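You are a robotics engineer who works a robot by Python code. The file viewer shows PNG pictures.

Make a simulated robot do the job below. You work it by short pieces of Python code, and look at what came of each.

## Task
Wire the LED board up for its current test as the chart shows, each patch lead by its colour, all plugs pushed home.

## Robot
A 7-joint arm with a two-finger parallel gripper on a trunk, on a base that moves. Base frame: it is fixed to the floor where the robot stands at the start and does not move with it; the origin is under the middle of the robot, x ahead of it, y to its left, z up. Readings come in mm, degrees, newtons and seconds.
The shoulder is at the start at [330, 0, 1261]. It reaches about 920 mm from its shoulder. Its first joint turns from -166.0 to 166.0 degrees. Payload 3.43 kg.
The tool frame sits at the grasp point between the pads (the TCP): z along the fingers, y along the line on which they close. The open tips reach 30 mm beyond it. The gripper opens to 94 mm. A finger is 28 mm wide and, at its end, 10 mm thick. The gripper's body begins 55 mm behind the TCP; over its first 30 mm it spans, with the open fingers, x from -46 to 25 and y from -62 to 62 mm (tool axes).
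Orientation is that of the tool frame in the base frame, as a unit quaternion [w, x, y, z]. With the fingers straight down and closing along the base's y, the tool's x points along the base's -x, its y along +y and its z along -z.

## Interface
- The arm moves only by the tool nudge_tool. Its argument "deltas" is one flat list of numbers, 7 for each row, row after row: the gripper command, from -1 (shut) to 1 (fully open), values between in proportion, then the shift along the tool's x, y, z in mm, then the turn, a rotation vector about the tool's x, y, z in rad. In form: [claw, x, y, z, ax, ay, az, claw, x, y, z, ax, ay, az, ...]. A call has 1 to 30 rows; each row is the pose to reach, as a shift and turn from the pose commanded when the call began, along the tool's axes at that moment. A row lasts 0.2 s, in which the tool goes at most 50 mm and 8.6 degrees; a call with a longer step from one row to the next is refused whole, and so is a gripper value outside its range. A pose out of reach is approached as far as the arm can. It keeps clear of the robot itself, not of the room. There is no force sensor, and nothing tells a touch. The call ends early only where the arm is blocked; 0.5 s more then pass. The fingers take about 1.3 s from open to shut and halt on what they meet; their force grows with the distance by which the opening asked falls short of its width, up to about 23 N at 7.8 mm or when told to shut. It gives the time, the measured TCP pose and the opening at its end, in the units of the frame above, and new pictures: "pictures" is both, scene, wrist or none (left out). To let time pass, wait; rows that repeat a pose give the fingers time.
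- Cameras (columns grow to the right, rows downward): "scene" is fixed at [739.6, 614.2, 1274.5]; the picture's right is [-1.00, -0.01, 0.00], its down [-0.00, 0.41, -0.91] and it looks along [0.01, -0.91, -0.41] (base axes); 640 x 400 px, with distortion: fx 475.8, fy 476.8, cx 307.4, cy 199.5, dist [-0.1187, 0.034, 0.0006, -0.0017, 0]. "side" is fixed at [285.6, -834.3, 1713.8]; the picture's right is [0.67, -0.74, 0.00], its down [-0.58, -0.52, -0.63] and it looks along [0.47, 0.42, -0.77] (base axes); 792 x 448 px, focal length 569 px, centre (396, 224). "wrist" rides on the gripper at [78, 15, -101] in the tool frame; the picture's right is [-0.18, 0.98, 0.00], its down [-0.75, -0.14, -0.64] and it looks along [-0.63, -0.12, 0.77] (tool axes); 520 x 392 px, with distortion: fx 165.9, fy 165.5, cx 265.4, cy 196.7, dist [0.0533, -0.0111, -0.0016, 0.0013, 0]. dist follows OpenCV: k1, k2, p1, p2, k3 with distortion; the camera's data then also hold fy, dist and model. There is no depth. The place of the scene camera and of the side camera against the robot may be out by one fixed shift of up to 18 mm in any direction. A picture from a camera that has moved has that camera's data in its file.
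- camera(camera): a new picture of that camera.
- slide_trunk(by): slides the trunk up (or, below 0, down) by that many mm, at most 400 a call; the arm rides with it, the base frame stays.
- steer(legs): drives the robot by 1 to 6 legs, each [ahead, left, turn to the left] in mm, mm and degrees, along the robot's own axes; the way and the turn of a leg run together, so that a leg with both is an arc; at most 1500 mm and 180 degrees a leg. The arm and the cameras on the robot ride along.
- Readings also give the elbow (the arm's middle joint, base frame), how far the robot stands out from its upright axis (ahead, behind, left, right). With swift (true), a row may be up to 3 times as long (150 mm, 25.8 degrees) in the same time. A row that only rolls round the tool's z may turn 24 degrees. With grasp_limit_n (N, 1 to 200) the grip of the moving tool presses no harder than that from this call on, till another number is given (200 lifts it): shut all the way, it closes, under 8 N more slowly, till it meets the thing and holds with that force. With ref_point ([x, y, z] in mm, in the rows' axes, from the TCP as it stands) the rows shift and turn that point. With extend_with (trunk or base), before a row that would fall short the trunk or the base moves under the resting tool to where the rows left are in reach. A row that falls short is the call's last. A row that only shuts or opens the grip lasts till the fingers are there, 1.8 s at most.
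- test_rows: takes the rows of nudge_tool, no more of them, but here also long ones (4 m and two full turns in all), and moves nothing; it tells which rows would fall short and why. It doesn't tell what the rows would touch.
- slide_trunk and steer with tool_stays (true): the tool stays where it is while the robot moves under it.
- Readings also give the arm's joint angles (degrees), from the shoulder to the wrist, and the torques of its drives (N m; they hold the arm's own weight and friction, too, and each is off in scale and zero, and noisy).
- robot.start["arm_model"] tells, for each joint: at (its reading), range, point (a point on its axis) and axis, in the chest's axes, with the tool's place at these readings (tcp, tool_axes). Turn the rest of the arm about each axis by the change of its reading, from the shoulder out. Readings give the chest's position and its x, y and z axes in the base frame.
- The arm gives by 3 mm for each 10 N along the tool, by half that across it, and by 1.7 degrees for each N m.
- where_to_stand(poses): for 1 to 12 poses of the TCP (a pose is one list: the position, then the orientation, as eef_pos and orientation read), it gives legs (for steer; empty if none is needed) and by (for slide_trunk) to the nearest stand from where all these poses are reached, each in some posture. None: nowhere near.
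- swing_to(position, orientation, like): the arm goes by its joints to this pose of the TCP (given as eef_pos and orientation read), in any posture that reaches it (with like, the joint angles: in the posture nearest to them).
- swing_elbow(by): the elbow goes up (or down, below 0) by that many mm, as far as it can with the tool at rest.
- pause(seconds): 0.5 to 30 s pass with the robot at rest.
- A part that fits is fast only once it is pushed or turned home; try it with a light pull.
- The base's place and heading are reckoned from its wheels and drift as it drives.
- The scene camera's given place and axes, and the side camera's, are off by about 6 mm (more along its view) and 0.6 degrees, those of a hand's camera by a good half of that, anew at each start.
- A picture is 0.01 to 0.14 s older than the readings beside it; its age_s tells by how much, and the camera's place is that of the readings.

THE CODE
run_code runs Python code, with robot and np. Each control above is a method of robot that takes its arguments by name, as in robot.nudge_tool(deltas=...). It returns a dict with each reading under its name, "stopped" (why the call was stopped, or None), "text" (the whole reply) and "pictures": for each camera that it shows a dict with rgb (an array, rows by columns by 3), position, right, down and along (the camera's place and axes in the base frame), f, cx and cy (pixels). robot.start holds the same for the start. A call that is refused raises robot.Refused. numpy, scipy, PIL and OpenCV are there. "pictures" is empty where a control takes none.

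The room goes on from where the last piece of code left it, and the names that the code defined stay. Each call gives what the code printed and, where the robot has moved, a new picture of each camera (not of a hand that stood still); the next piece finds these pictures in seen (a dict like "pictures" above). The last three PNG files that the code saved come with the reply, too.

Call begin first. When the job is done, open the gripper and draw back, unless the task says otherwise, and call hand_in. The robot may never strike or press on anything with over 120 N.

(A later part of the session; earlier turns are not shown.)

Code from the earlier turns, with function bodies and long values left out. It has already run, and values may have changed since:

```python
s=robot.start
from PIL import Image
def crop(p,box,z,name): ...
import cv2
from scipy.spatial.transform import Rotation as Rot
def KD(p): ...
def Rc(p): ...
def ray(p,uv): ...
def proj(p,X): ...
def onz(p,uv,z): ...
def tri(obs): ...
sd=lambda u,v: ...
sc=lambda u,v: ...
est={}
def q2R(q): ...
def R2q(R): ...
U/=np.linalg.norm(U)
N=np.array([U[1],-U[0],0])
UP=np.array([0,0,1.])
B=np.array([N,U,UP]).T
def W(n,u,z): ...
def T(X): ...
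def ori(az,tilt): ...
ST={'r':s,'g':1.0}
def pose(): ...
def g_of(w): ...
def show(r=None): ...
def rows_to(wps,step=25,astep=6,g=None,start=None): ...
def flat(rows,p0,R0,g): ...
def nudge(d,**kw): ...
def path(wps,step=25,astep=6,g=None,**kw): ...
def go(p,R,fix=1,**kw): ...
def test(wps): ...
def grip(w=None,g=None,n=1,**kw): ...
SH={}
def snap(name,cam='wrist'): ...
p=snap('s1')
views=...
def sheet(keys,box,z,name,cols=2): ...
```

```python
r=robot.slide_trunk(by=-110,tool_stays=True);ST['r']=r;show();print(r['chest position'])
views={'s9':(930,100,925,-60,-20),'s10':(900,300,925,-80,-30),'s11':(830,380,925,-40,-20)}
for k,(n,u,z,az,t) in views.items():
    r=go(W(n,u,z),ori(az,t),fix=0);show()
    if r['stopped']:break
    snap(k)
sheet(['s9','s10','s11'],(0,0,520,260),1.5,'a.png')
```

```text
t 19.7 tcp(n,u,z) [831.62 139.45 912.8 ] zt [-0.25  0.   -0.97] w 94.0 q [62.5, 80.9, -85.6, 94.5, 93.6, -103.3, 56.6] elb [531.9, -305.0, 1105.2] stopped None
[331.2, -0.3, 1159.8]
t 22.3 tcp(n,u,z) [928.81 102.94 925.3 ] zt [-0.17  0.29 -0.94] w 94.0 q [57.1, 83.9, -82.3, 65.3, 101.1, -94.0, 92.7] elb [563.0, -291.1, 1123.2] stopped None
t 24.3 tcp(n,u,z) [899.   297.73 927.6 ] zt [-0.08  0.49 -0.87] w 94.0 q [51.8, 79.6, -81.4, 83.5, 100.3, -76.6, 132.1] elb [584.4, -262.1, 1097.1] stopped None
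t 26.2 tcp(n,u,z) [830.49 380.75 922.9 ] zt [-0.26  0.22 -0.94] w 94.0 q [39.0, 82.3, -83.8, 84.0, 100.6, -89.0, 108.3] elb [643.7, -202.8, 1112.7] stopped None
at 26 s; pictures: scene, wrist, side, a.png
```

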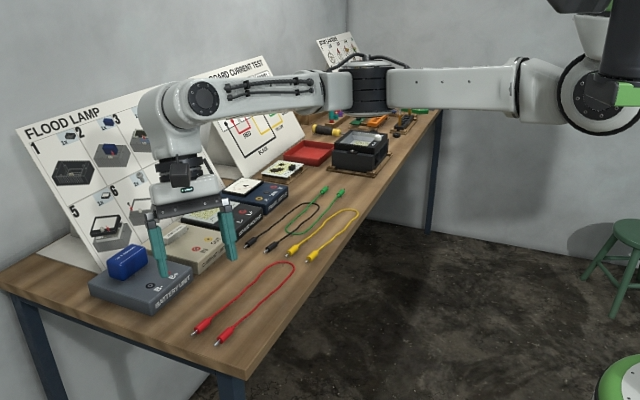

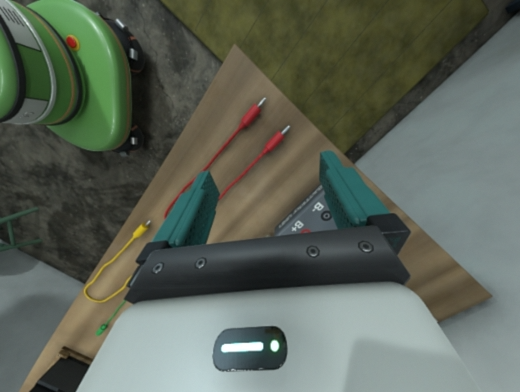

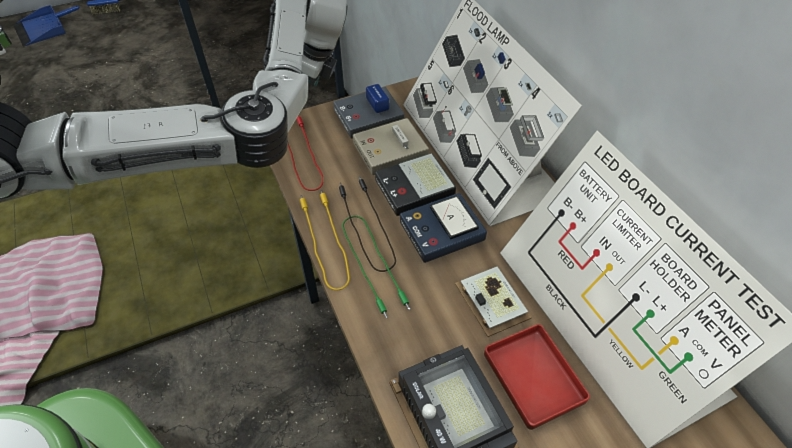

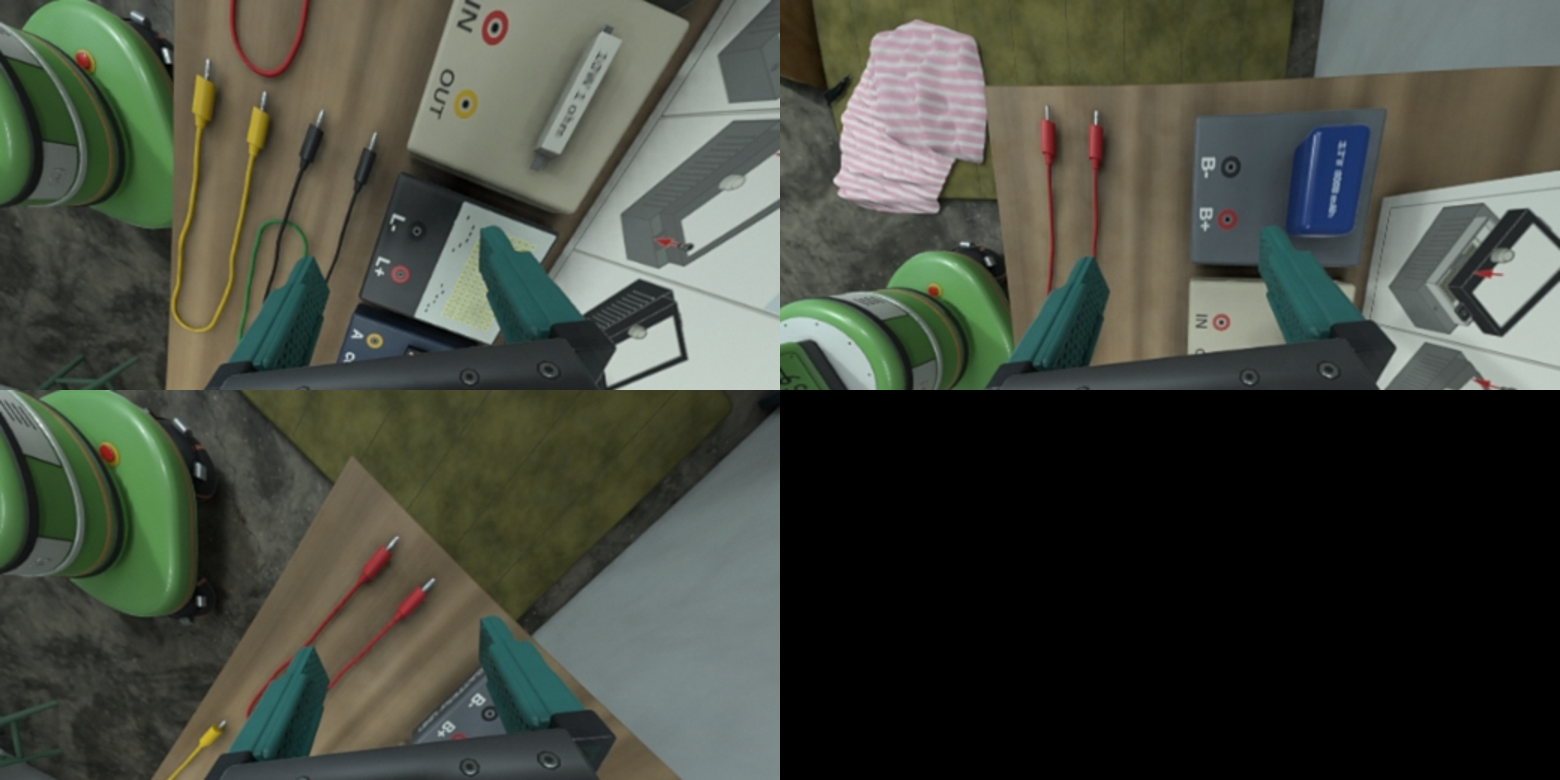

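```python
def warp(p,O,e1,e2,h1,h2,res):
    a=np.arange(-h1,h1+1e-6,res);b=np.arange(-h2,h2+1e-6,res)
    A,Bb=np.meshgrid(a,b)
    X=O+A[...,None]*e1+Bb[...,None]*e2
    uv=proj(p,X.reshape(-1,3)).reshape(A.shape+(2,)).astype(np.float32)
    return cv2.remap(np.ascontiguousarray(p['rgb']),uv[...,0],uv[...,1],cv2.INTER_CUBIC)
def ortho(p,X,h=20,res=0.25,h2=None): return warp(p,X,-U,-N,h,h2 or h,res)   # as the robot would see it: right=-u, down=-n
socks=['B-','B+','IN','OUT','L-','L+','A','COM','V']
keys=['s%d'%i for i in range(1,12)]
rows=[]
for k in keys:
    rows.append(np.hstack([np.pad(ortho(SH[k],est[sn],25,0.4),((1,1),(1,1),(0,0))) for sn in socks]))
Image.fromarray(np.vstack(rows)).save('a.png')
for k in keys:
    p=SH[k];pt,Rt=p['tcp']; print(k,Rt.T@(p['position']-pt),Rt.T@p['along'],p['age_s'])
```

```text
s1 [  76.62   14.23 -100.28] [-0.63 -0.12  0.76] 0.042
s2 [  78.38   16.55 -101.09] [-0.63 -0.12  0.77] 0.043
s3 [  75.82   15.28 -100.26] [-0.63 -0.12  0.77] 0.048
s4 [  77.96   16.04 -101.39] [-0.63 -0.12  0.77] 0.043
s5 [  76.84   14.75 -101.18] [-0.63 -0.12  0.77] 0.023
s6 [  76.82   15.07 -100.29] [-0.63 -0.12  0.77] 0.038
s7 [  78.3    14.41 -100.01] [-0.63 -0.12  0.77] 0.036
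s8 [ 75.98  15.68 -97.74] [-0.63 -0.12  0.77] 0.031
s9 [  78.13   14.21 -101.13] [-0.63 -0.12  0.77] 0.047
s10 [ 77.4   15.3  -99.24] [-0.63 -0.12  0.77] 0.023
s11 [  78.07   15.62 -102.  ] [-0.63 -0.12  0.77] 0.05
at 26 s; pictures: a.png
```

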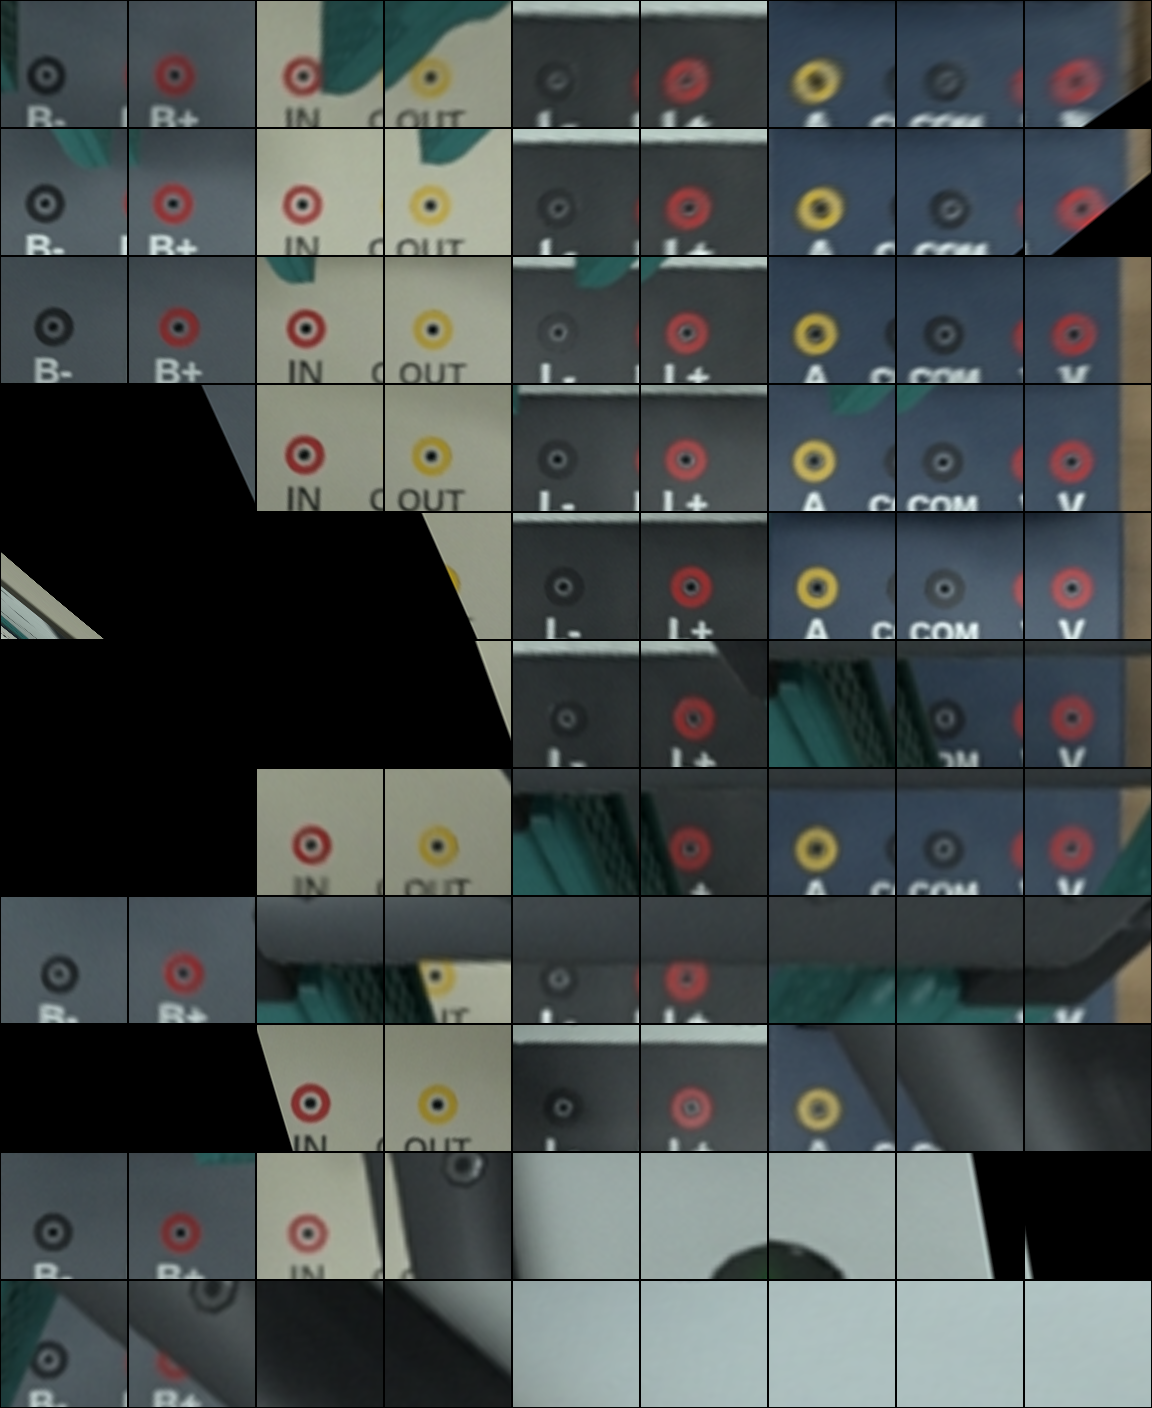

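```python
from scipy.optimize import least_squares, minimize
from scipy import ndimage as ndi
def ringfit(p,X,search=3.0,rmax=10.0):
    res=0.25;h=18
    im=ortho(p,X,h,res).astype(float)
    rs=np.arange(0.5,rmax,0.5);th=np.linspace(0,2*np.pi,36,endpoint=False)
    def cost(c):
        xx=(h+c[0]+rs[:,None]*np.cos(th))/res; yy=(h+c[1]+rs[:,None]*np.sin(th))/res
        v=np.stack([ndi.map_coordinates(im[...,i],[yy,xx],order=1) for i in range(3)],-1)
        return v.var(axis=1).sum()/ (v.reshape(-1,3).var(axis=0).sum()*len(rs))
    g=np.arange(-search,search+.01,1.0)
    c0=min(((a,b) for a in g for b in g),key=cost)
    o=minimize(cost,c0,method='Nelder-Mead',options=dict(xatol=.01,fatol=1e-5,initial_simplex=[c0,(c0[0]+.5,c0[1]),(c0[0],c0[1]+.5)]))
    Y=X-o.x[0]*U-o.x[1]*N
    return proj(p,Y)[0],o.fun,Y
vis={'s1':['B-','B+','L-','L+','A','COM'],'s2':socks[:8],'s3':socks,'s4':socks[2:],'s5':socks[4:],'s6':['L-','L+','V'],'s7':['IN','OUT','A','COM','V'],'s8':['B-','B+'],'s9':['IN','OUT','L-','L+','A'],'s10':['B-','B+','IN'],'s11':['B-']}
OBS=[]
for k,l in vis.items():
    for sn in l:
        uv,c,Y=ringfit(SH[k],est[sn]-5.5*N+5*U); 
        if c<0.35: OBS.append((k,sn,uv))
        else: print('skip',k,sn,c)
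def corr(p,ce,de=np.zeros(6)):
    q=dict(p);R=Rc(p)
    u_,_,v_=np.linalg.svd(R);R=u_@v_
    pos=np.array(p['position'])+R@ce[:3]+de[:3]
    R2=Rot.from_rotvec(de[3:]).as_matrix()@R@Rot.from_rotvec(ce[3:]).as_matrix()
    q.update(position=pos,right=R2[:,0],down=R2[:,1],along=R2[:,2]);return q
def BA(OBS):
    ks=sorted({o[0] for o in OBS})
    x0=np.r_[np.zeros(6),np.concatenate([T(est[a])[:2] for a in socks]),833,np.zeros(6*len(ks))]
    def un(x): return x[:6],{a:W(x[6+2*i],x[7+2*i],x[24]) for i,a in enumerate(socks)},{k:x[25+6*i:31+6*i] for i,k in enumerate(ks)}
    def f(x):
        ce,S,de=un(x);cams={k:corr(SH[k],ce,de[k]) for k in ks}
        r=[(proj(cams[k],S[a])[0]-uv)/0.15 for k,a,uv in OBS]
        r+=[ce[:3]/2.5,ce[3:]/np.radians(.3)]+[np.r_[de[k][:3]/0.8,de[k][3:]/np.radians(.15)] for k in ks]
        return np.concatenate(r)
    o=least_squares(f,x0,x_scale='jac',loss='soft_l1');cov=np.linalg.inv(o.jac.T@o.jac)
    print('rms px',np.sqrt(np.mean(f(o.x)[:2*len(OBS)]**2))*.15,'sd',np.sqrt(np.diag(cov))[[0,1,2,6,7,24]])
    return un(o.x)
CE,SK,DE=BA(OBS)
print(CE[:3],np.degrees(CE[3:]))
for a in socks: print(a,T(SK[a]))
for k in DE: print(k,T(DE[k][:3]),np.degrees(DE[k][3:]))
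```

```text
rms px 0.028281665595224263 sd [1.   1.45 2.12 0.87 1.03 2.5 ]
[-0.89 -3.06 -0.63] [-0.1   0.4  -0.07]
B- [931.69 385.82 831.48]
B+ [931.53 345.88 831.48]
IN [931.24 255.94 831.48]
OUT [931.12 216.   831.48]
L- [930.85 126.07 831.48]
L+ [930.65  86.11 831.48]
A [930.38  12.19 831.48]
COM [930.31 -23.72 831.48]
V [930.14 -59.64 831.48]
s1 [-0.06  0.22  0.35] [-0.06  0.01 -0.04]
s10 [-0.21  0.23  0.03] [ 0.04  0.01 -0.02]
s11 [-0.02 -0.15  0.01] [-0.02  0.01 -0.01]
s2 [ 0.69 -0.64 -0.7 ] [ 0.03 -0.07 -0.06]
s3 [-0.45  0.42  0.49] [0.03 0.03 0.02]
s4 [-0.25 -0.66 -0.62] [0.01 0.04 0.09]
s5 [-0.37  0.32  0.02] [ 0.03  0.03 -0.01]
s6 [-0.18 -0.22  0.07] [ 0.02  0.01 -0.01]
s7 [ 0.48  0.06 -0.08] [-0.06 -0.02 -0.01]
s8 [0.03 0.16 0.32] [ 0.05 -0.06  0.02]
s9 [ 0.47  0.13 -0.08] [-0.04 -0.04  0.07]
at 26 s; pictures: none, as the robot has not moved
```

```python
def cam(k):
    return corr(SH[k],CE,DE.get(k,np.zeros(6)))
def tile(ims,cols,name,z=1):
    h=max(i.shape[0] for i in ims)+2;w=max(i.shape[1] for i in ims)+2
    o=np.zeros((h*((len(ims)+cols-1)//cols),w*cols,3),np.uint8)
    for j,i in enumerate(ims): o[(j//cols)*h:(j//cols)*h+i.shape[0],(j%cols)*w:(j%cols)*w+i.shape[1]]=i
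    im=Image.fromarray(o)
    if z!=1: im=im.resize((int(im.width*z),int(im.height*z)),Image.BICUBIC)
    im.save(name)
def gridim(im,h,h2,res,step=10):
    im=im.copy()
    for a in np.arange(-(h//step)*step,h+1,step):
        for b in np.arange(-(h2//step)*step,h2+1,step):
            x,y=int(round((a+h)/res)),int(round((b+h2)/res))
            cv2.circle(im,(x,y),2 if a==0 and b==0 else 1,(0,255,255),-1)
    return im
ims=[]
for nm,ks in [('y2',['s8','s7','s9']),('k1',['s8','s3','s9']),('k2',['s3','s4','s9']),('r2',['s1','s10','s11']),('r1',['s10','s11','s11']),('g2',['s5','s6','s7']),('g1',['s6','s7','s7'])]:
    X=est[nm]-7*N+7*U;X[2]=810
    print(nm,T(X))
    for k in ks: ims.append(gridim(ortho(cam(k),X,40,0.2,17),40,17,0.2))
tile(ims,3,'a.png')
```

```text
y2 [779.34 154.83 810.  ]
k1 [823.54 158.86 810.  ]
k2 [870.58 157.99 810.  ]
r2 [810.9 411.4 810. ]
r1 [766.73 416.4  810.  ]
g2 [ 830.89 -138.79  810.  ]
g1 [ 786.64 -138.62  810.  ]
at 26 s; pictures: a.png
```

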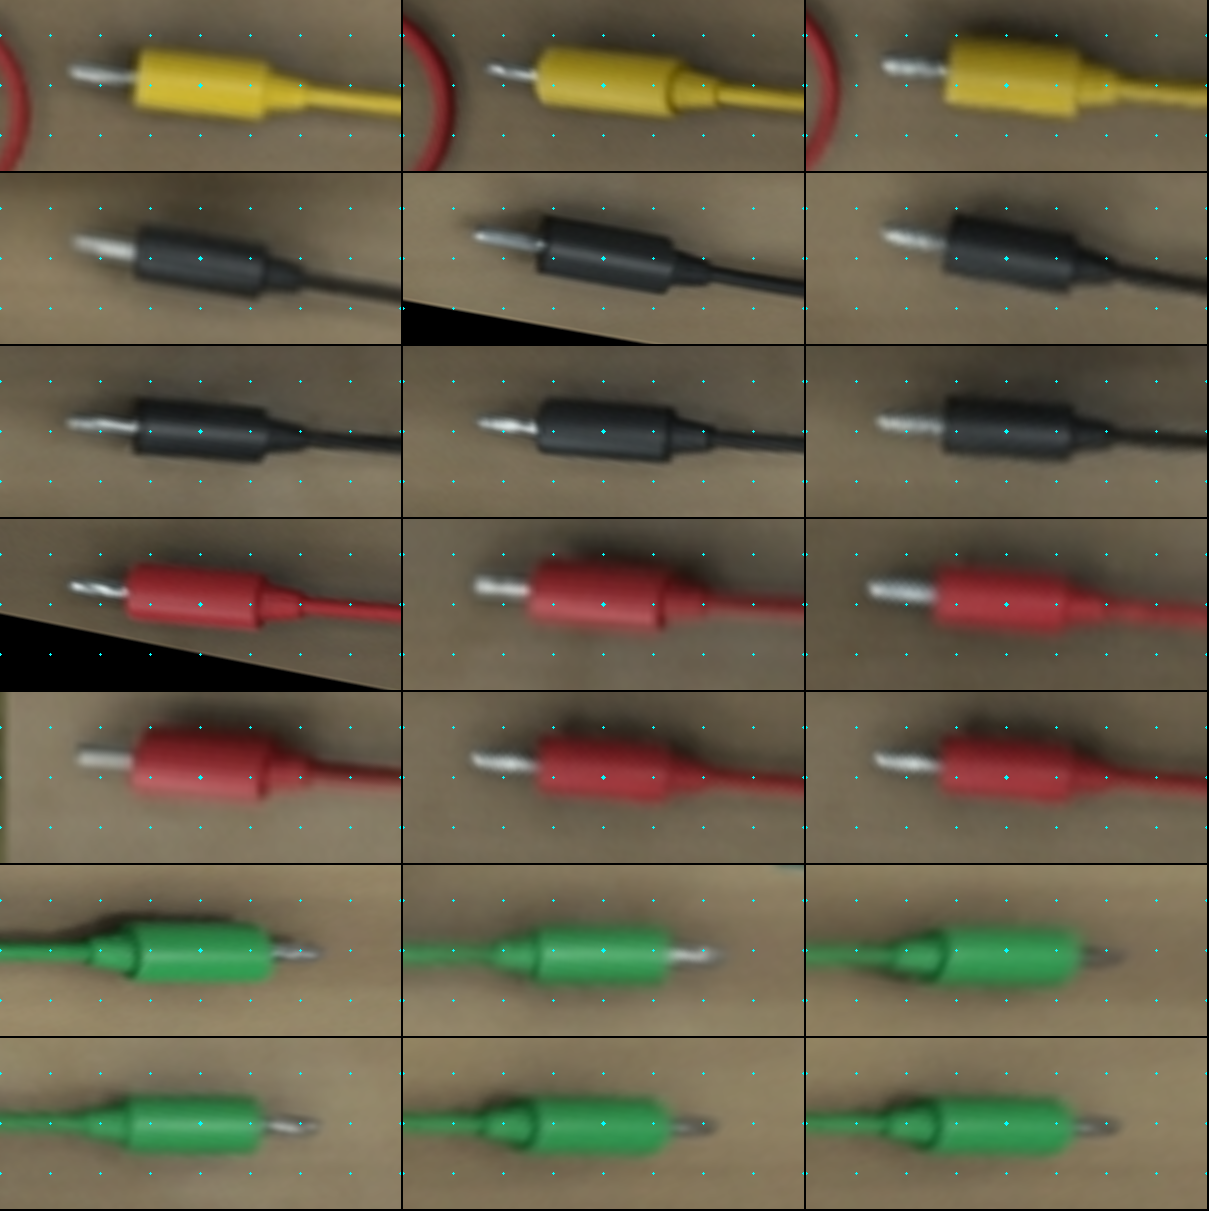

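```python
go(W(830,290,900),ori(-90,-45),fix=0);show()
for w in (94,60,30,11):
    grip(w);r=robot.pause(seconds=0.5);ST['r']=r;snap('f%d'%w);print(r['width'],T(r['eef_pos']),T(SH['f%d'%w]['position']))
# nominal camera in the tool frame
ms=[(p['tcp'][1].T@(p['position']-p['tcp'][0]),p['tcp'][1].T@Rc(p)) for p in SH.values()]
CT=np.mean([m[0] for m in ms],0);CR=Rot.from_matrix([m[1] for m in ms]).mean().as_matrix()
print(CT,np.std([m[0] for m in ms],0),CR, np.degrees(np.std([Rot.from_matrix(CR.T@m[1]).as_rotvec() for m in ms],0)))
def toolcam(p):
    q=dict(p);q.update(position=CT,right=CR[:,0],down=CR[:,1],along=CR[:,2]);return corr(q,CE)
def overlay(c,segs,box,z,col=(255,255,0),pts=()):
    im=np.array(Image.fromarray(c['rgb']).crop(box).resize((int((box[2]-box[0])*z),int((box[3]-box[1])*z)),Image.BICUBIC))
    for a,b in segs:
        L=np.linspace(a,b,8);uv=(proj(c,L)+.5-np.array(box[:2]))*z-.5
        cv2.polylines(im,[np.round(uv*16).astype(np.int32)],False,col,1,cv2.LINE_AA,4)
    for X in pts:
        uv=(proj(c,X)[0]+.5-np.array(box[:2]))*z-.5
        cv2.circle(im,tuple(int(v) for v in np.round(uv*16)),40,(0,255,255),-1,cv2.LINE_AA,4)
    return im
def fsegs(w):
    o=[]
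    for sg in (1,-1):
        y=sg*w/2;y2=sg*(w/2+10)
        o+=[((14,y,30),(-14,y,30)),((14,y,30),(14,y,0)),((-14,y,30),(-14,y,0)),((14,y,30),(14,y2,30)),((14,y2,30),(14,y2,10))]
    return [(np.array(a,float),np.array(b,float)) for a,b in o]
tile([overlay(toolcam(SH['f%d'%w]),fsegs(SH['f%d'%w]['w']),(180,135,360,235),5) for w in (94,60,30,11)],2,'a.png')
```

```text
t 28.7 tcp(n,u,z) [829.24 290.97 900.8 ] zt [ 0.    0.71 -0.71] w 94.0 q [68.0, 67.8, -83.7, 105.7, 94.9, -63.5, 144.6] elb [493.0, -306.0, 1018.2] stopped None
94.0 [829.23 290.74 900.5 ] [ 845.25  275.12 1026.7 ]
60.2 [829.32 290.78 901.1 ] [ 845.52  275.02 1027.1 ]
29.7 [829.55 290.77 900.7 ] [ 845.74  275.01 1026.7 ]
11.1 [829.04 290.44 901.  ] [ 845.27  274.58 1027.  ]
[  77.56   15.31 -100.35] [0.87 0.65 0.97] [[-0.18 -0.75 -0.63]
 [ 0.98 -0.14 -0.12]
 [-0.   -0.64  0.77]] [0.08 0.08 0.08]
at 34 s; pictures: scene, wrist, side, a.png
```

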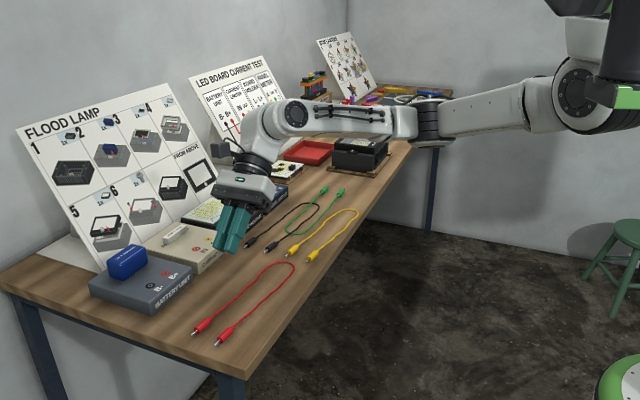

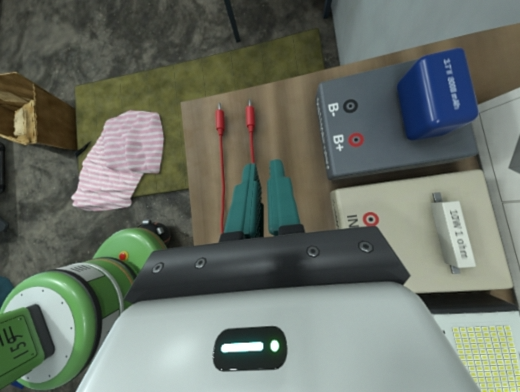

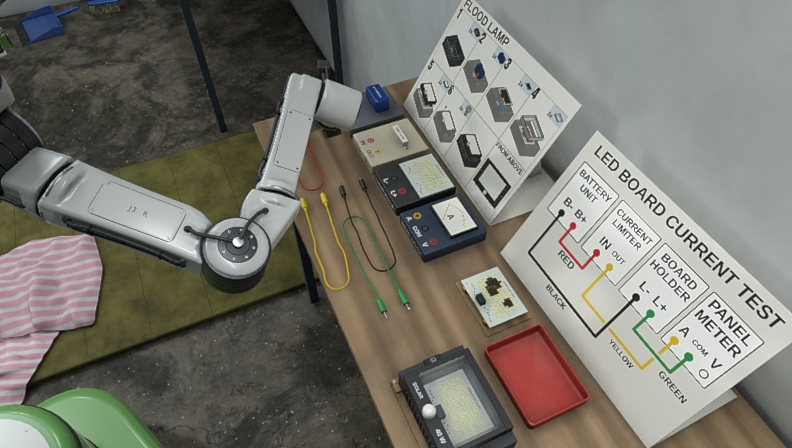

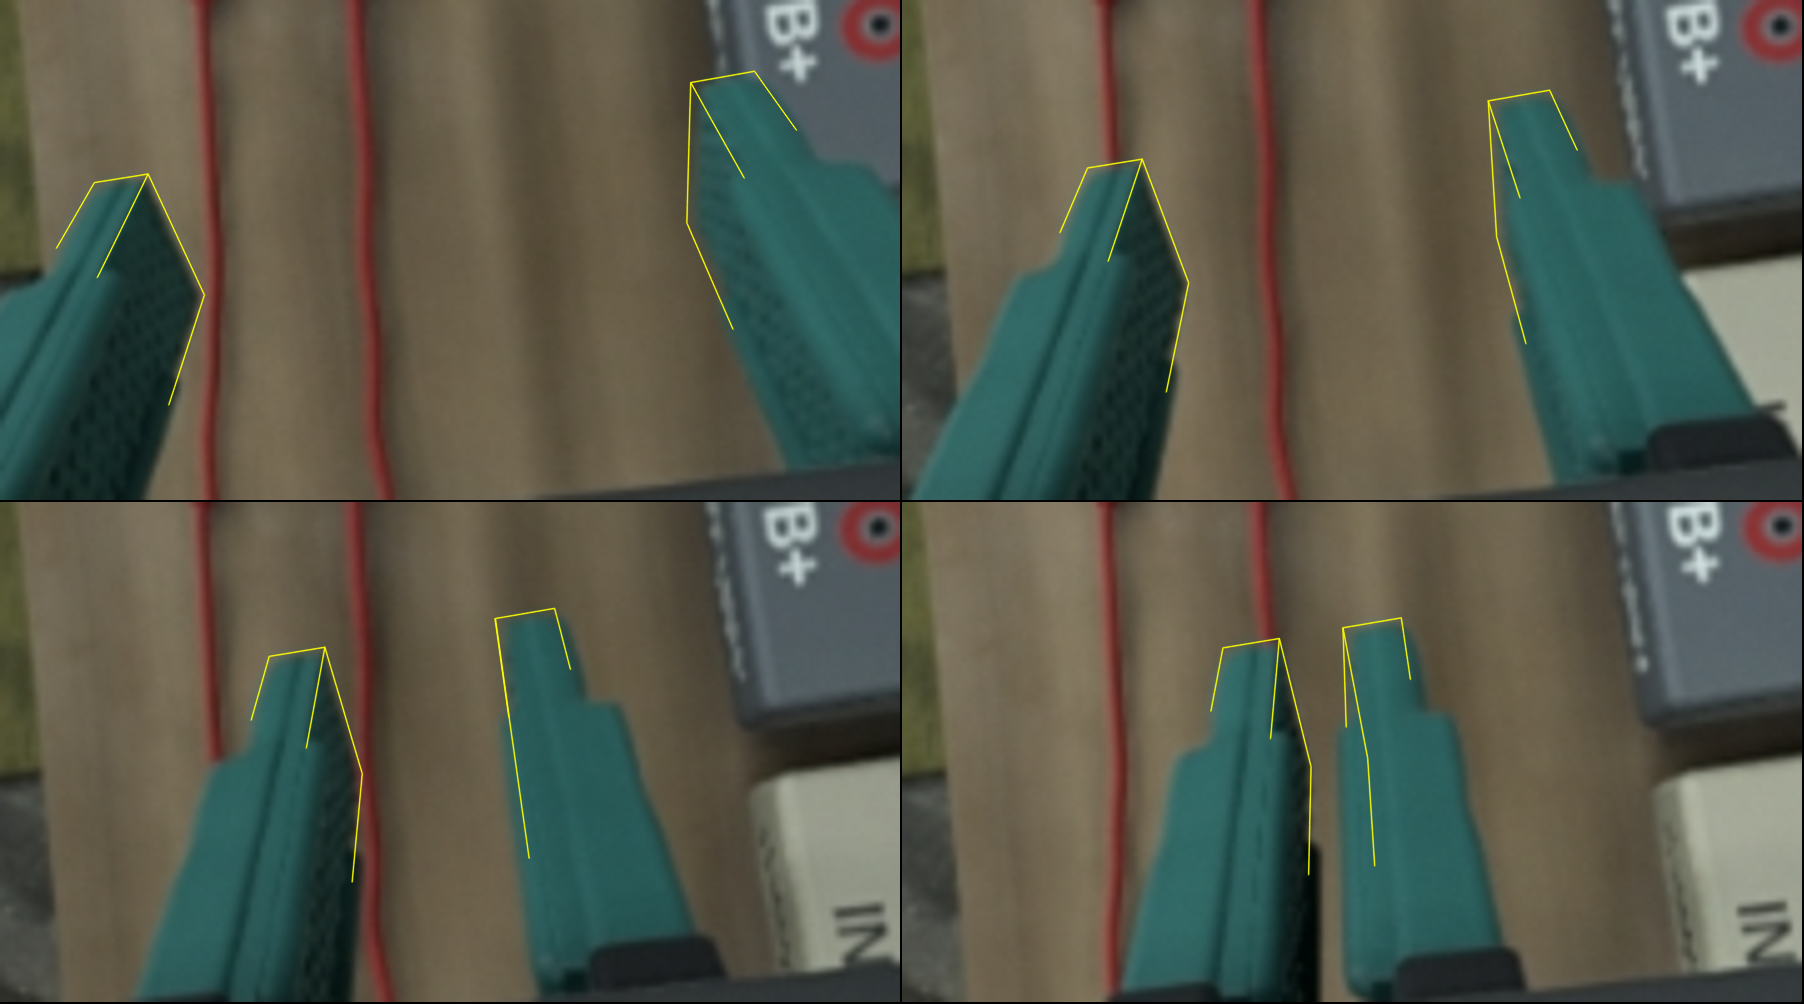

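```python
grip(24)
path([(W(860,300,960),ori(-45,0)),(W(890,340,920),ori(0,45))]);show()
def rest(t=0.5):
    ST['r']=robot.pause(seconds=t)
for k,(n,u,z) in {'i1':(904,330,895),'i2':(904,170,895),'i3':(904,40,895)}.items():
    r=go(W(n,u,z),ori(0,45),fix=0);rest();show();snap(k)
    if r['stopped']:break
sheet(['i1','i2','i3'],(0,60,520,260),2.5,'a.png',cols=1)
```

```text
t 39.5 tcp(n,u,z) [889.03 340.16 920.  ] zt [ 0.71 -0.   -0.71] w 23.9 q [45.7, 90.6, -114.3, 110.0, 34.1, -73.7, 106.4] elb [614.1, -241.8, 1154.5] stopped None
t 41.6 tcp(n,u,z) [904.91 329.38 895.5 ] zt [ 0.71 -0.   -0.71] w 23.9 q [46.3, 87.8, -115.8, 106.0, 31.5, -70.6, 105.0] elb [610.6, -244.6, 1133.6] stopped None
t 44.0 tcp(n,u,z) [905.28 169.91 895.5 ] zt [ 0.71 -0.   -0.71] w 23.9 q [67.5, 90.3, -120.0, 113.4, 25.7, -58.8, 98.9] elb [500.2, -329.2, 1155.4] stopped None
t 46.2 tcp(n,u,z) [905.28  38.72 896.  ] zt [ 0.71 -0.   -0.71] w 23.9 q [81.9, 91.6, -122.3, 111.0, 23.8, -44.9, 90.8] elb [411.1, -362.1, 1171.9] stopped None
at 46 s; pictures: scene, wrist, side, a.png
```

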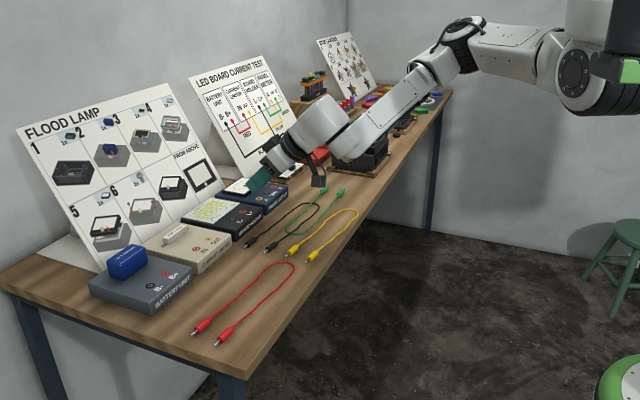

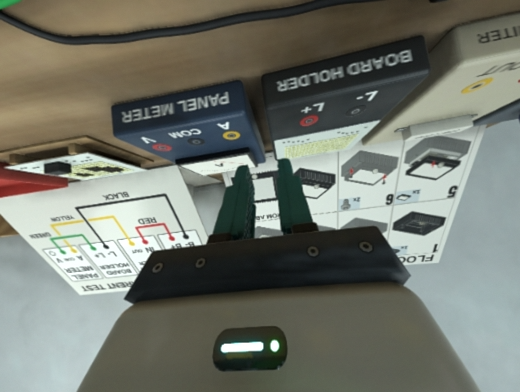

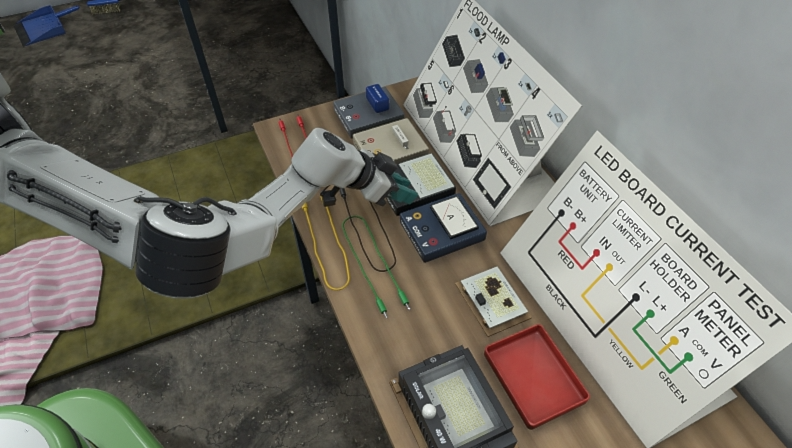

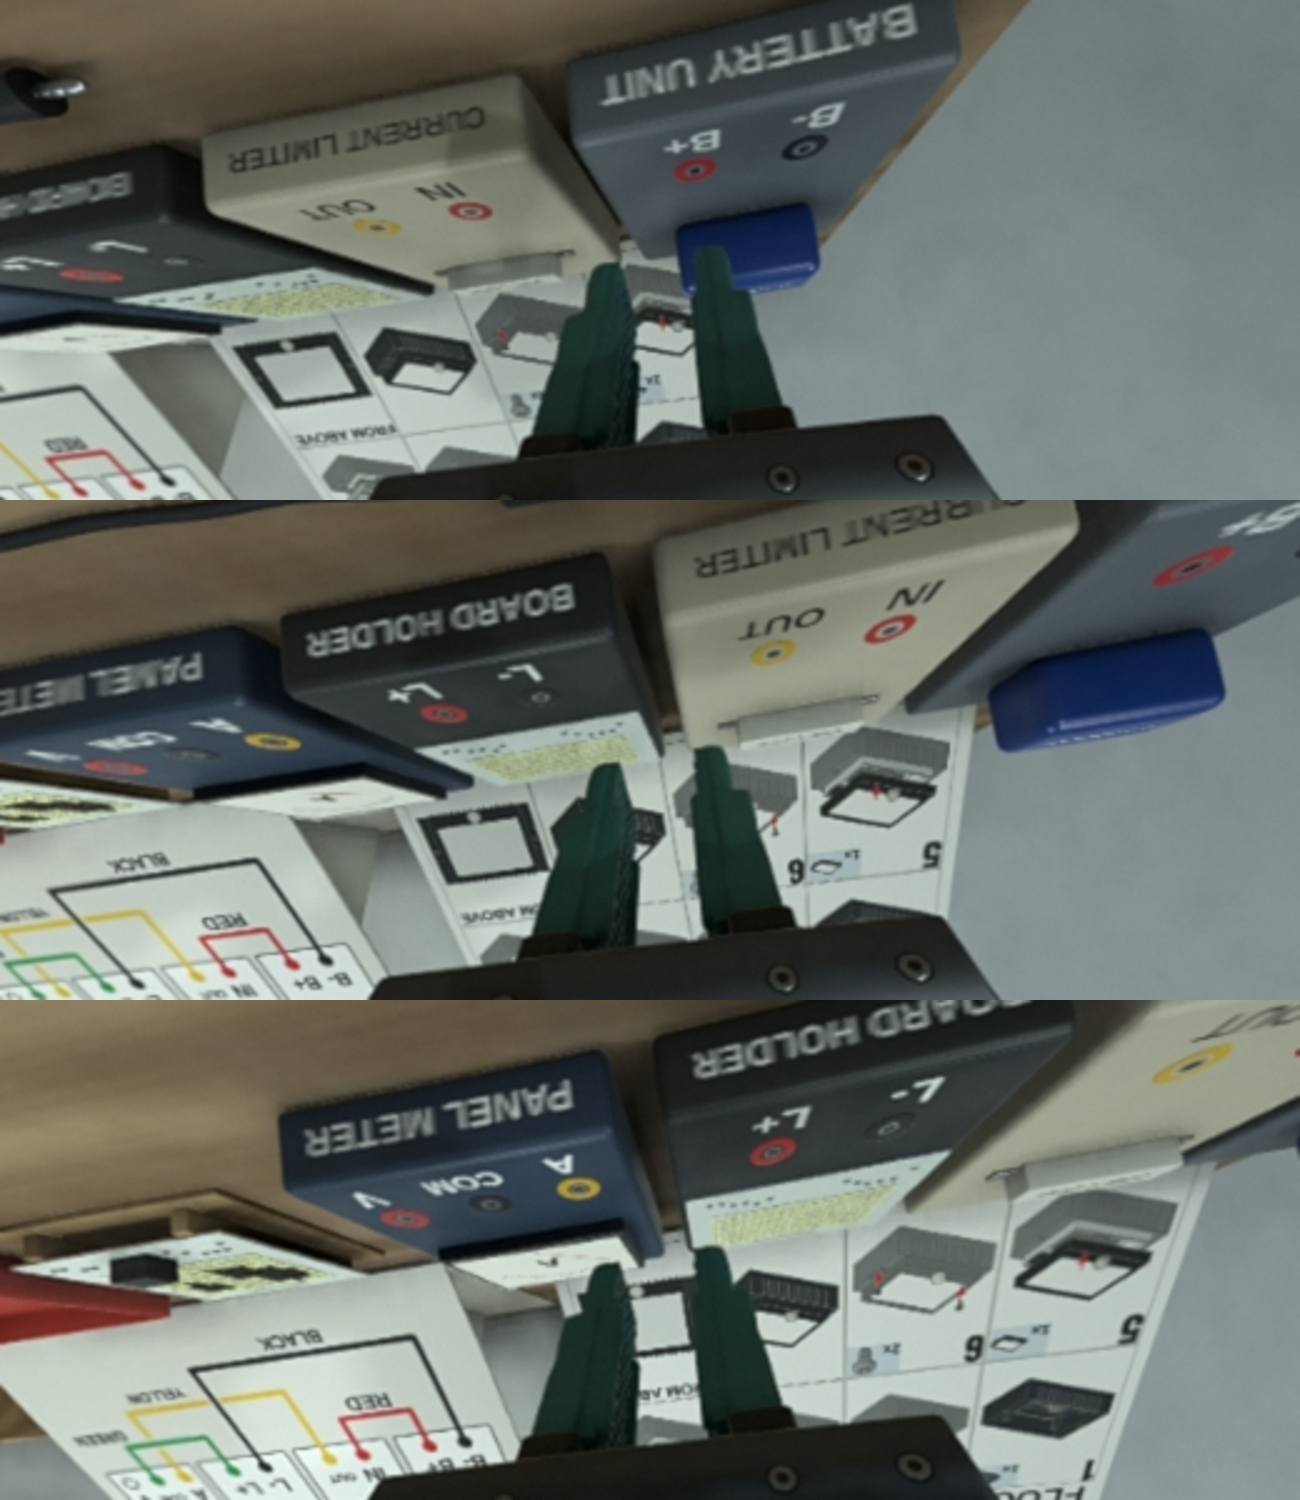

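```python
vis2={'i1':['B-','B+','IN','OUT'],'i2':['B+','IN','OUT','L-','L+','A'],'i3':['OUT','L-','L+','A','COM','V'],'f94':['B-','B+'],'f11':['B-','B+','IN']}
for k,l in vis2.items():
    for sn in l:
        uv,c,Y=ringfit(cam(k),SK[sn],search=4); print(k,sn,round(c,2),T(Y-SK[sn]))
        if c<0.35: OBS.append((k,sn,uv))
LAY=dict(zip(socks,[0,-40,-130,-170,-260,-300,-374,-410,-446]))
def BA2(OBS):
    ks=sorted({o[0] for o in OBS})
    x0=np.r_[CE,T(SK['B-']),0.0035,np.zeros(6*len(ks))]
    def un(x): return x[:6],{a:W(x[6]+LAY[a]*np.sin(x[9]),x[7]+LAY[a]*np.cos(x[9]),x[8]) for a in socks},{k:x[10+6*i:16+6*i] for i,k in enumerate(ks)}
    def f(x):
        ce,S,de=un(x);cams={k:corr(SH[k],ce,de[k]) for k in ks}
        r=[(proj(cams[k],S[a])[0]-uv)/0.06 for k,a,uv in OBS]
        r+=[ce[:3]/2.5,ce[3:]/np.radians(.3)]+[np.r_[de[k][:3]/0.5,de[k][3:]/np.radians(.07)] for k in ks]
        return np.concatenate(r)
    o=least_squares(f,x0,x_scale='jac',loss='soft_l1');cov=np.linalg.inv(o.jac.T@o.jac)
    print('rms px',np.sqrt(np.mean(f(o.x)[:2*len(OBS)]**2))*.06,'sd',np.sqrt(np.diag(cov))[[0,1,2,6,7,8]])
    return un(o.x)
CE,SK,DE=BA2(OBS)
print(CE[:3],np.degrees(CE[3:]))
for a in socks: print(a,T(SK[a]))
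for k in DE: print(k,T(DE[k][:3]),np.degrees(DE[k][3:]))
tile([overlay(toolcam(SH['f%d'%w]),fsegs(SH['f%d'%w]['w']),(180,135,360,235),5) for w in (94,30)],2,'a.png')
tile([gridim(ortho(cam(k),W(900,u,831.3),110,0.2,50),110,50,0.2) for k,u in (('s4',100),('s3',250))],1,'b.png')
```

```text
i1 B- 0.15 [-2.57  0.3   0.  ]
i1 B+ 0.09 [-2.11  0.56  0.  ]
i1 IN 0.2 [-1.91  0.81  0.  ]
i1 OUT 0.1 [-1.57  0.43  0.  ]
i2 B+ 0.17 [-2.74 -3.07  0.  ]
i2 IN 0.12 [-2.85 -1.9   0.  ]
i2 OUT 0.09 [-2.72 -1.37  0.  ]
i2 L- 0.12 [-2.55 -0.3   0.  ]
i2 L+ 0.19 [-2.45 -0.01  0.  ]
i2 A 0.18 [-2.66  1.07  0.  ]
i3 OUT 0.09 [-2.16 -1.41  0.  ]
i3 L- 0.14 [-2.3  -1.04  0.  ]
i3 L+ 0.15 [-1.89 -0.77  0.  ]
i3 A 0.06 [-2.07 -0.6   0.  ]
i3 COM 0.19 [-2.03 -0.49  0.  ]
i3 V 0.28 [-1.81 -0.59  0.  ]
f94 B- 0.01 [0.33 0.59 0.  ]
f94 B+ 0.01 [0.33 0.61 0.  ]
f11 B- 0.01 [0.42 0.46 0.  ]
f11 B+ 0.01 [0.39 0.47 0.  ]
f11 IN 0.16 [0.32 0.55 0.  ]
rms px 0.035638580460190326 sd [0.43 0.46 0.44 0.35 0.39 0.5 ]
[-0.29 -3.89  0.45] [-0.16  0.37 -0.01]
B- [932.19 386.49 829.96]
B+ [932.01 346.49 829.96]
IN [931.61 256.49 829.96]
OUT [931.43 216.49 829.96]
L- [931.03 126.49 829.96]
L+ [930.85  86.5  829.96]
A [930.52  12.5  829.96]
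COM [930.35 -23.5  829.96]
V [930.19 -59.5  829.96]
f11 [-0.5  -0.45  0.06] [-0.01  0.02  0.  ]
f94 [-0.4  -0.54 -0.  ] [-0.01  0.02 -0.  ]
i1 [ 0.75 -0.65 -0.36] [ 0.11 -0.02  0.01]
i2 [-0.18  0.9   0.16] [-0.02 -0.    0.  ]
i3 [ 0.39  0.55 -0.46] [-0.01  0.02 -0.01]
s1 [-0.1   0.31  0.35] [-0.05  0.01 -0.02]
s10 [-0.26  0.47 -0.01] [ 0.03  0.   -0.02]
s11 [0.05 0.1  0.01] [ 0.   -0.01  0.  ]
s2 [ 0.94 -0.55 -0.71] [ 0.04 -0.06 -0.06]
s3 [-0.38  0.41  0.48] [0.01 0.01 0.02]
s4 [-0.31 -0.79 -0.6 ] [-0.    0.02  0.09]
s5 [-0.54  0.18  0.18] [-0.01  0.03 -0.  ]
s6 [-0.43 -0.52  0.15] [ 0.01  0.01 -0.01]
s7 [ 0.48  0.01 -0.06] [-0.06 -0.   -0.01]
s8 [-0.    0.08  0.56] [ 0.03 -0.04  0.02]
s9 [ 0.42  0.18 -0.05] [-0.   -0.03  0.08]
at 46 s; pictures: a.png, b.png
```

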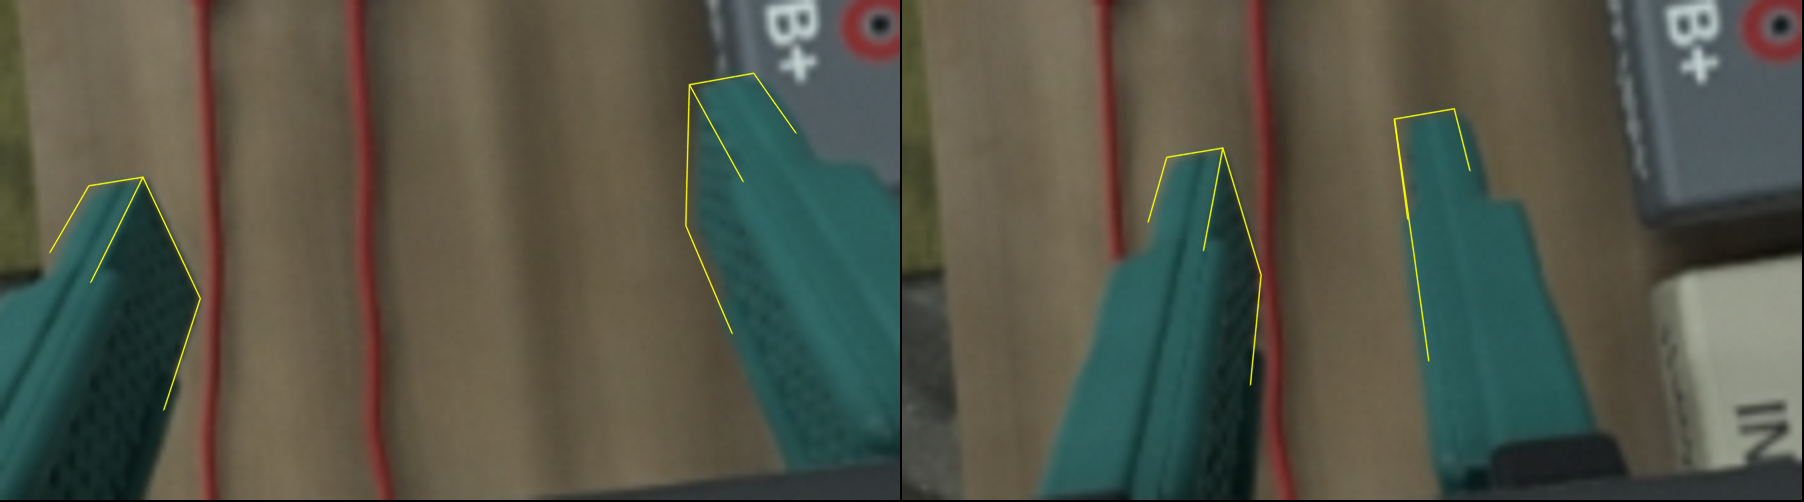

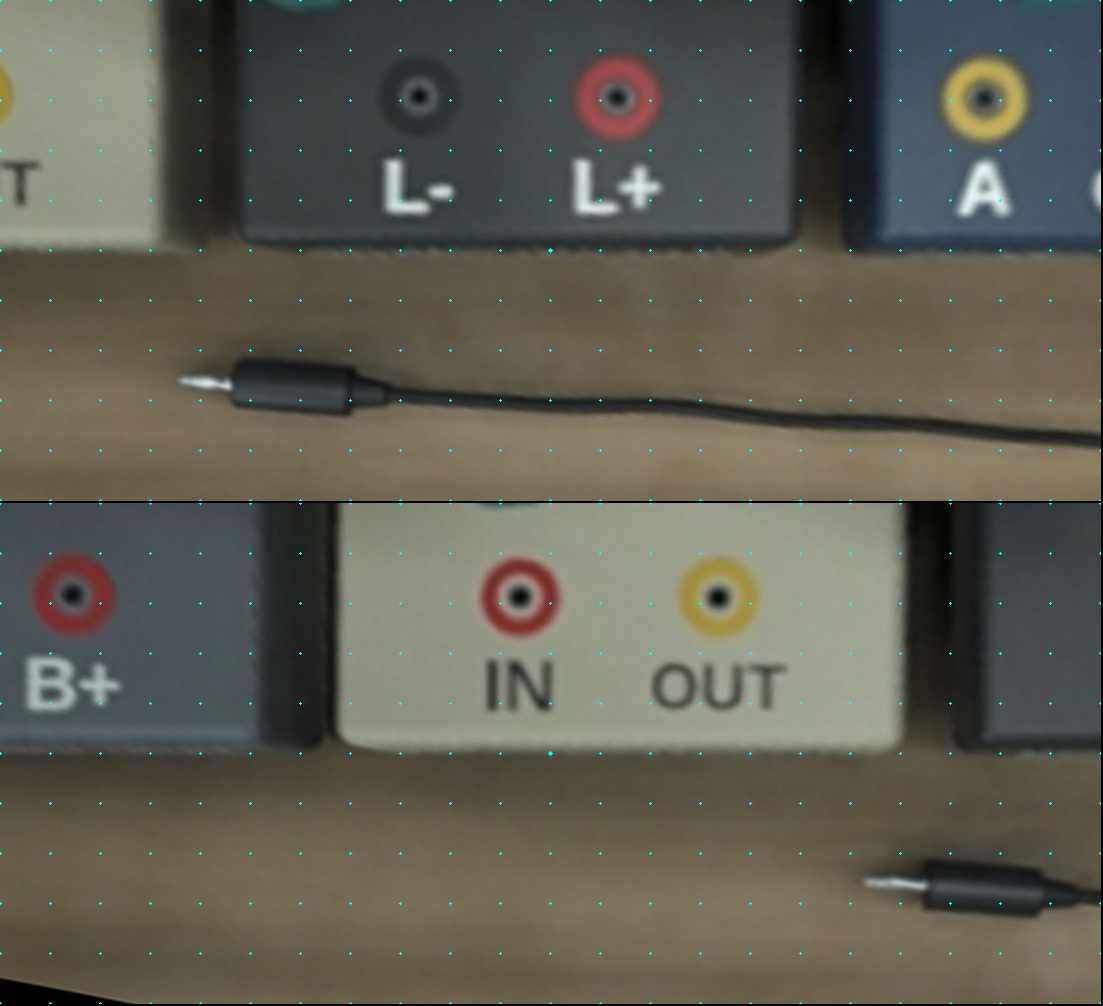

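```python
PR,PL,PIN=5.5,26.0,14.0
def perp(a):
    b=np.cross(a,[0.3,0.5,0.81]);b/=np.linalg.norm(b);return b,np.cross(a,b)
TH=np.linspace(0,2*np.pi,48,endpoint=False)
def circ(Cn,a,r):
    b,c=perp(a);return Cn+r*(np.cos(TH)[:,None]*b+np.sin(TH)[:,None]*c)
def sil(c,F,a,R=None,L=None):
    """3D points on the outline of the plug body with an inner reference point"""
    R=R or PR;L=L or PL
    v=np.array(c['position'])-F;va=v@a;vp=v-va*a;d=np.linalg.norm(vp);e=vp/d;f=np.cross(a,e)
    ph=np.arccos(R/d);P=[];Q=[]
    for sg in (1,-1):
        o=R*(np.cos(ph)*e+sg*np.sin(ph)*f)
        for t in np.linspace(0.08,0.92,12): P.append(F-a*L*t+o);Q.append(F-a*L*t+o+a*.1)
    for s0,far in ((0,va<0),(-L,va>-L)):
        for al in (-62,-50,-40,40,50,62):
            an=np.radians(al)+(0 if far else np.pi)
            g=lambda an:F+a*s0+R*(np.cos(an)*e+np.sin(an)*f)
            P.append(g(an));Q.append(g(an+.01))
    return np.array(P),np.array(Q)
def edges(c,F,a,R=None,L=None,rng=2.0):
    P,Q=sil(c,F,a,R,L);uv=proj(c,P);t=proj(c,Q)-uv;t/=np.linalg.norm(t,axis=1)[:,None];nr=np.c_[-t[:,1],t[:,0]]
    im=c['rgb'].astype(float);ss=np.arange(-rng-.5,rng+.51,0.1)
    xy=uv[:,None]+nr[:,None]*ss[None,:,None]
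    v=np.stack([ndi.map_coordinates(im[...,i],[xy[...,1],xy[...,0]],order=3,mode='nearest') for i in range(3)],-1)
    gr=np.linalg.norm(v[:,10:]-v[:,:-10],axis=2);s2=ss[5:-5]
    j=gr.argmax(1);ok=(j>0)&(j<len(s2)-1)&(gr.max(1)>8)
    ok&=(uv[:,0]>3)&(uv[:,0]<516)&(uv[:,1]>3)&(uv[:,1]<388)
    return uv+nr*s2[j][:,None],nr,ok
def adir(az,el=0):
    a,e=np.radians(az),np.radians(el);return np.cos(e)*(np.cos(a)*N+np.sin(a)*U)+np.sin(e)*UP
def plugsegs(F,a):
    o=[(F,F+a*PIN)]
    for s0 in (0,-PL):
        Cc=circ(F+a*s0,a,PR)[::2];o+=list(zip(Cc,np.roll(Cc,1,0)))
    return o
def plugview(c,F,a,z=8,h=26,extra=()):
    uv=proj(c,F-a*8)[0];box=(int(uv[0])-h,int(uv[1])-h,int(uv[0])+h,int(uv[1])+h)
    return overlay(c,plugsegs(F,a)+list(extra),box,z,col=(0,255,255))
def fitlying(cams,x0,free=(0,1,2,3,4,5),its=4):
    x=np.array(x0,float);free=list(free)   # n,u,z,az,R,L
    for it in range(its):
        E=[edges(c,W(*x[:3]),adir(x[3]),x[4],x[5],rng=2.5 if it<1 else 1.5) for c in cams]
        def f(y):
            xx=x.copy();xx[free]=y
            return np.concatenate([(((proj(c,sil(c,W(*xx[:3]),adir(xx[3]),xx[4],xx[5])[0])-e)*nr).sum(1))[ok] for c,(e,nr,ok) in zip(cams,E)])
        o=least_squares(f,x[free],loss='cauchy',f_scale=0.25);x[free]=o.x
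    return x,np.median(abs(o.fun))
init={'y2':((781,168,809,85),['s8','s7','s9']),'y1':((737,172,809,85),['s8','s7','s9']),'k1':((826,172,809,81),['s8','s3','s9','s7','s2']),'k2':((871.5,171,809,87),['s3','s4','s9','s8','s2','s7']),'r2':((813,426,809,86),['s1','s10','s11','f11']),'r1':((770,430,809,86),['s10','s11','f11']),'g2':((830.5,-152,809,-90),['s5','s6','s7','s4']),'g1':((786.5,-151,809,-90),['s6','s7','s8'])}
PLG={};ims=[]
for k,(x0,ks) in init.items():
    x,e=fitlying([cam(a) for a in ks],list(x0)+[5.5,26]);PLG[k]=x;print(k,x,round(e,2))
    ims+=[plugview(cam(a),W(*x[:3]),adir(x[3]),5) for a in ks[:3]]
tile(ims,6,'a.png')
```

```text
y2 [781.1  167.31 805.72  83.66   5.67  25.81] 0.24
y1 [737.38 172.06 805.58  83.98   5.87  25.57] 0.2
k1 [825.83 171.27 805.53  79.96   5.78  25.27] 0.1
k2 [871.71 171.02 805.03  85.53   5.76  25.46] 0.11
r2 [813.7  426.45 803.74  84.88   5.84  23.66] 0.21
r1 [768.81 430.31 805.59  83.57   4.42  25.92] 0.22
g2 [ 829.74 -150.59  805.69  -90.01    5.73   24.33] 0.18
g1 [ 785.44 -150.69  802.75  -91.33    6.08   24.31] 0.2
at 46 s; pictures: a.png
```

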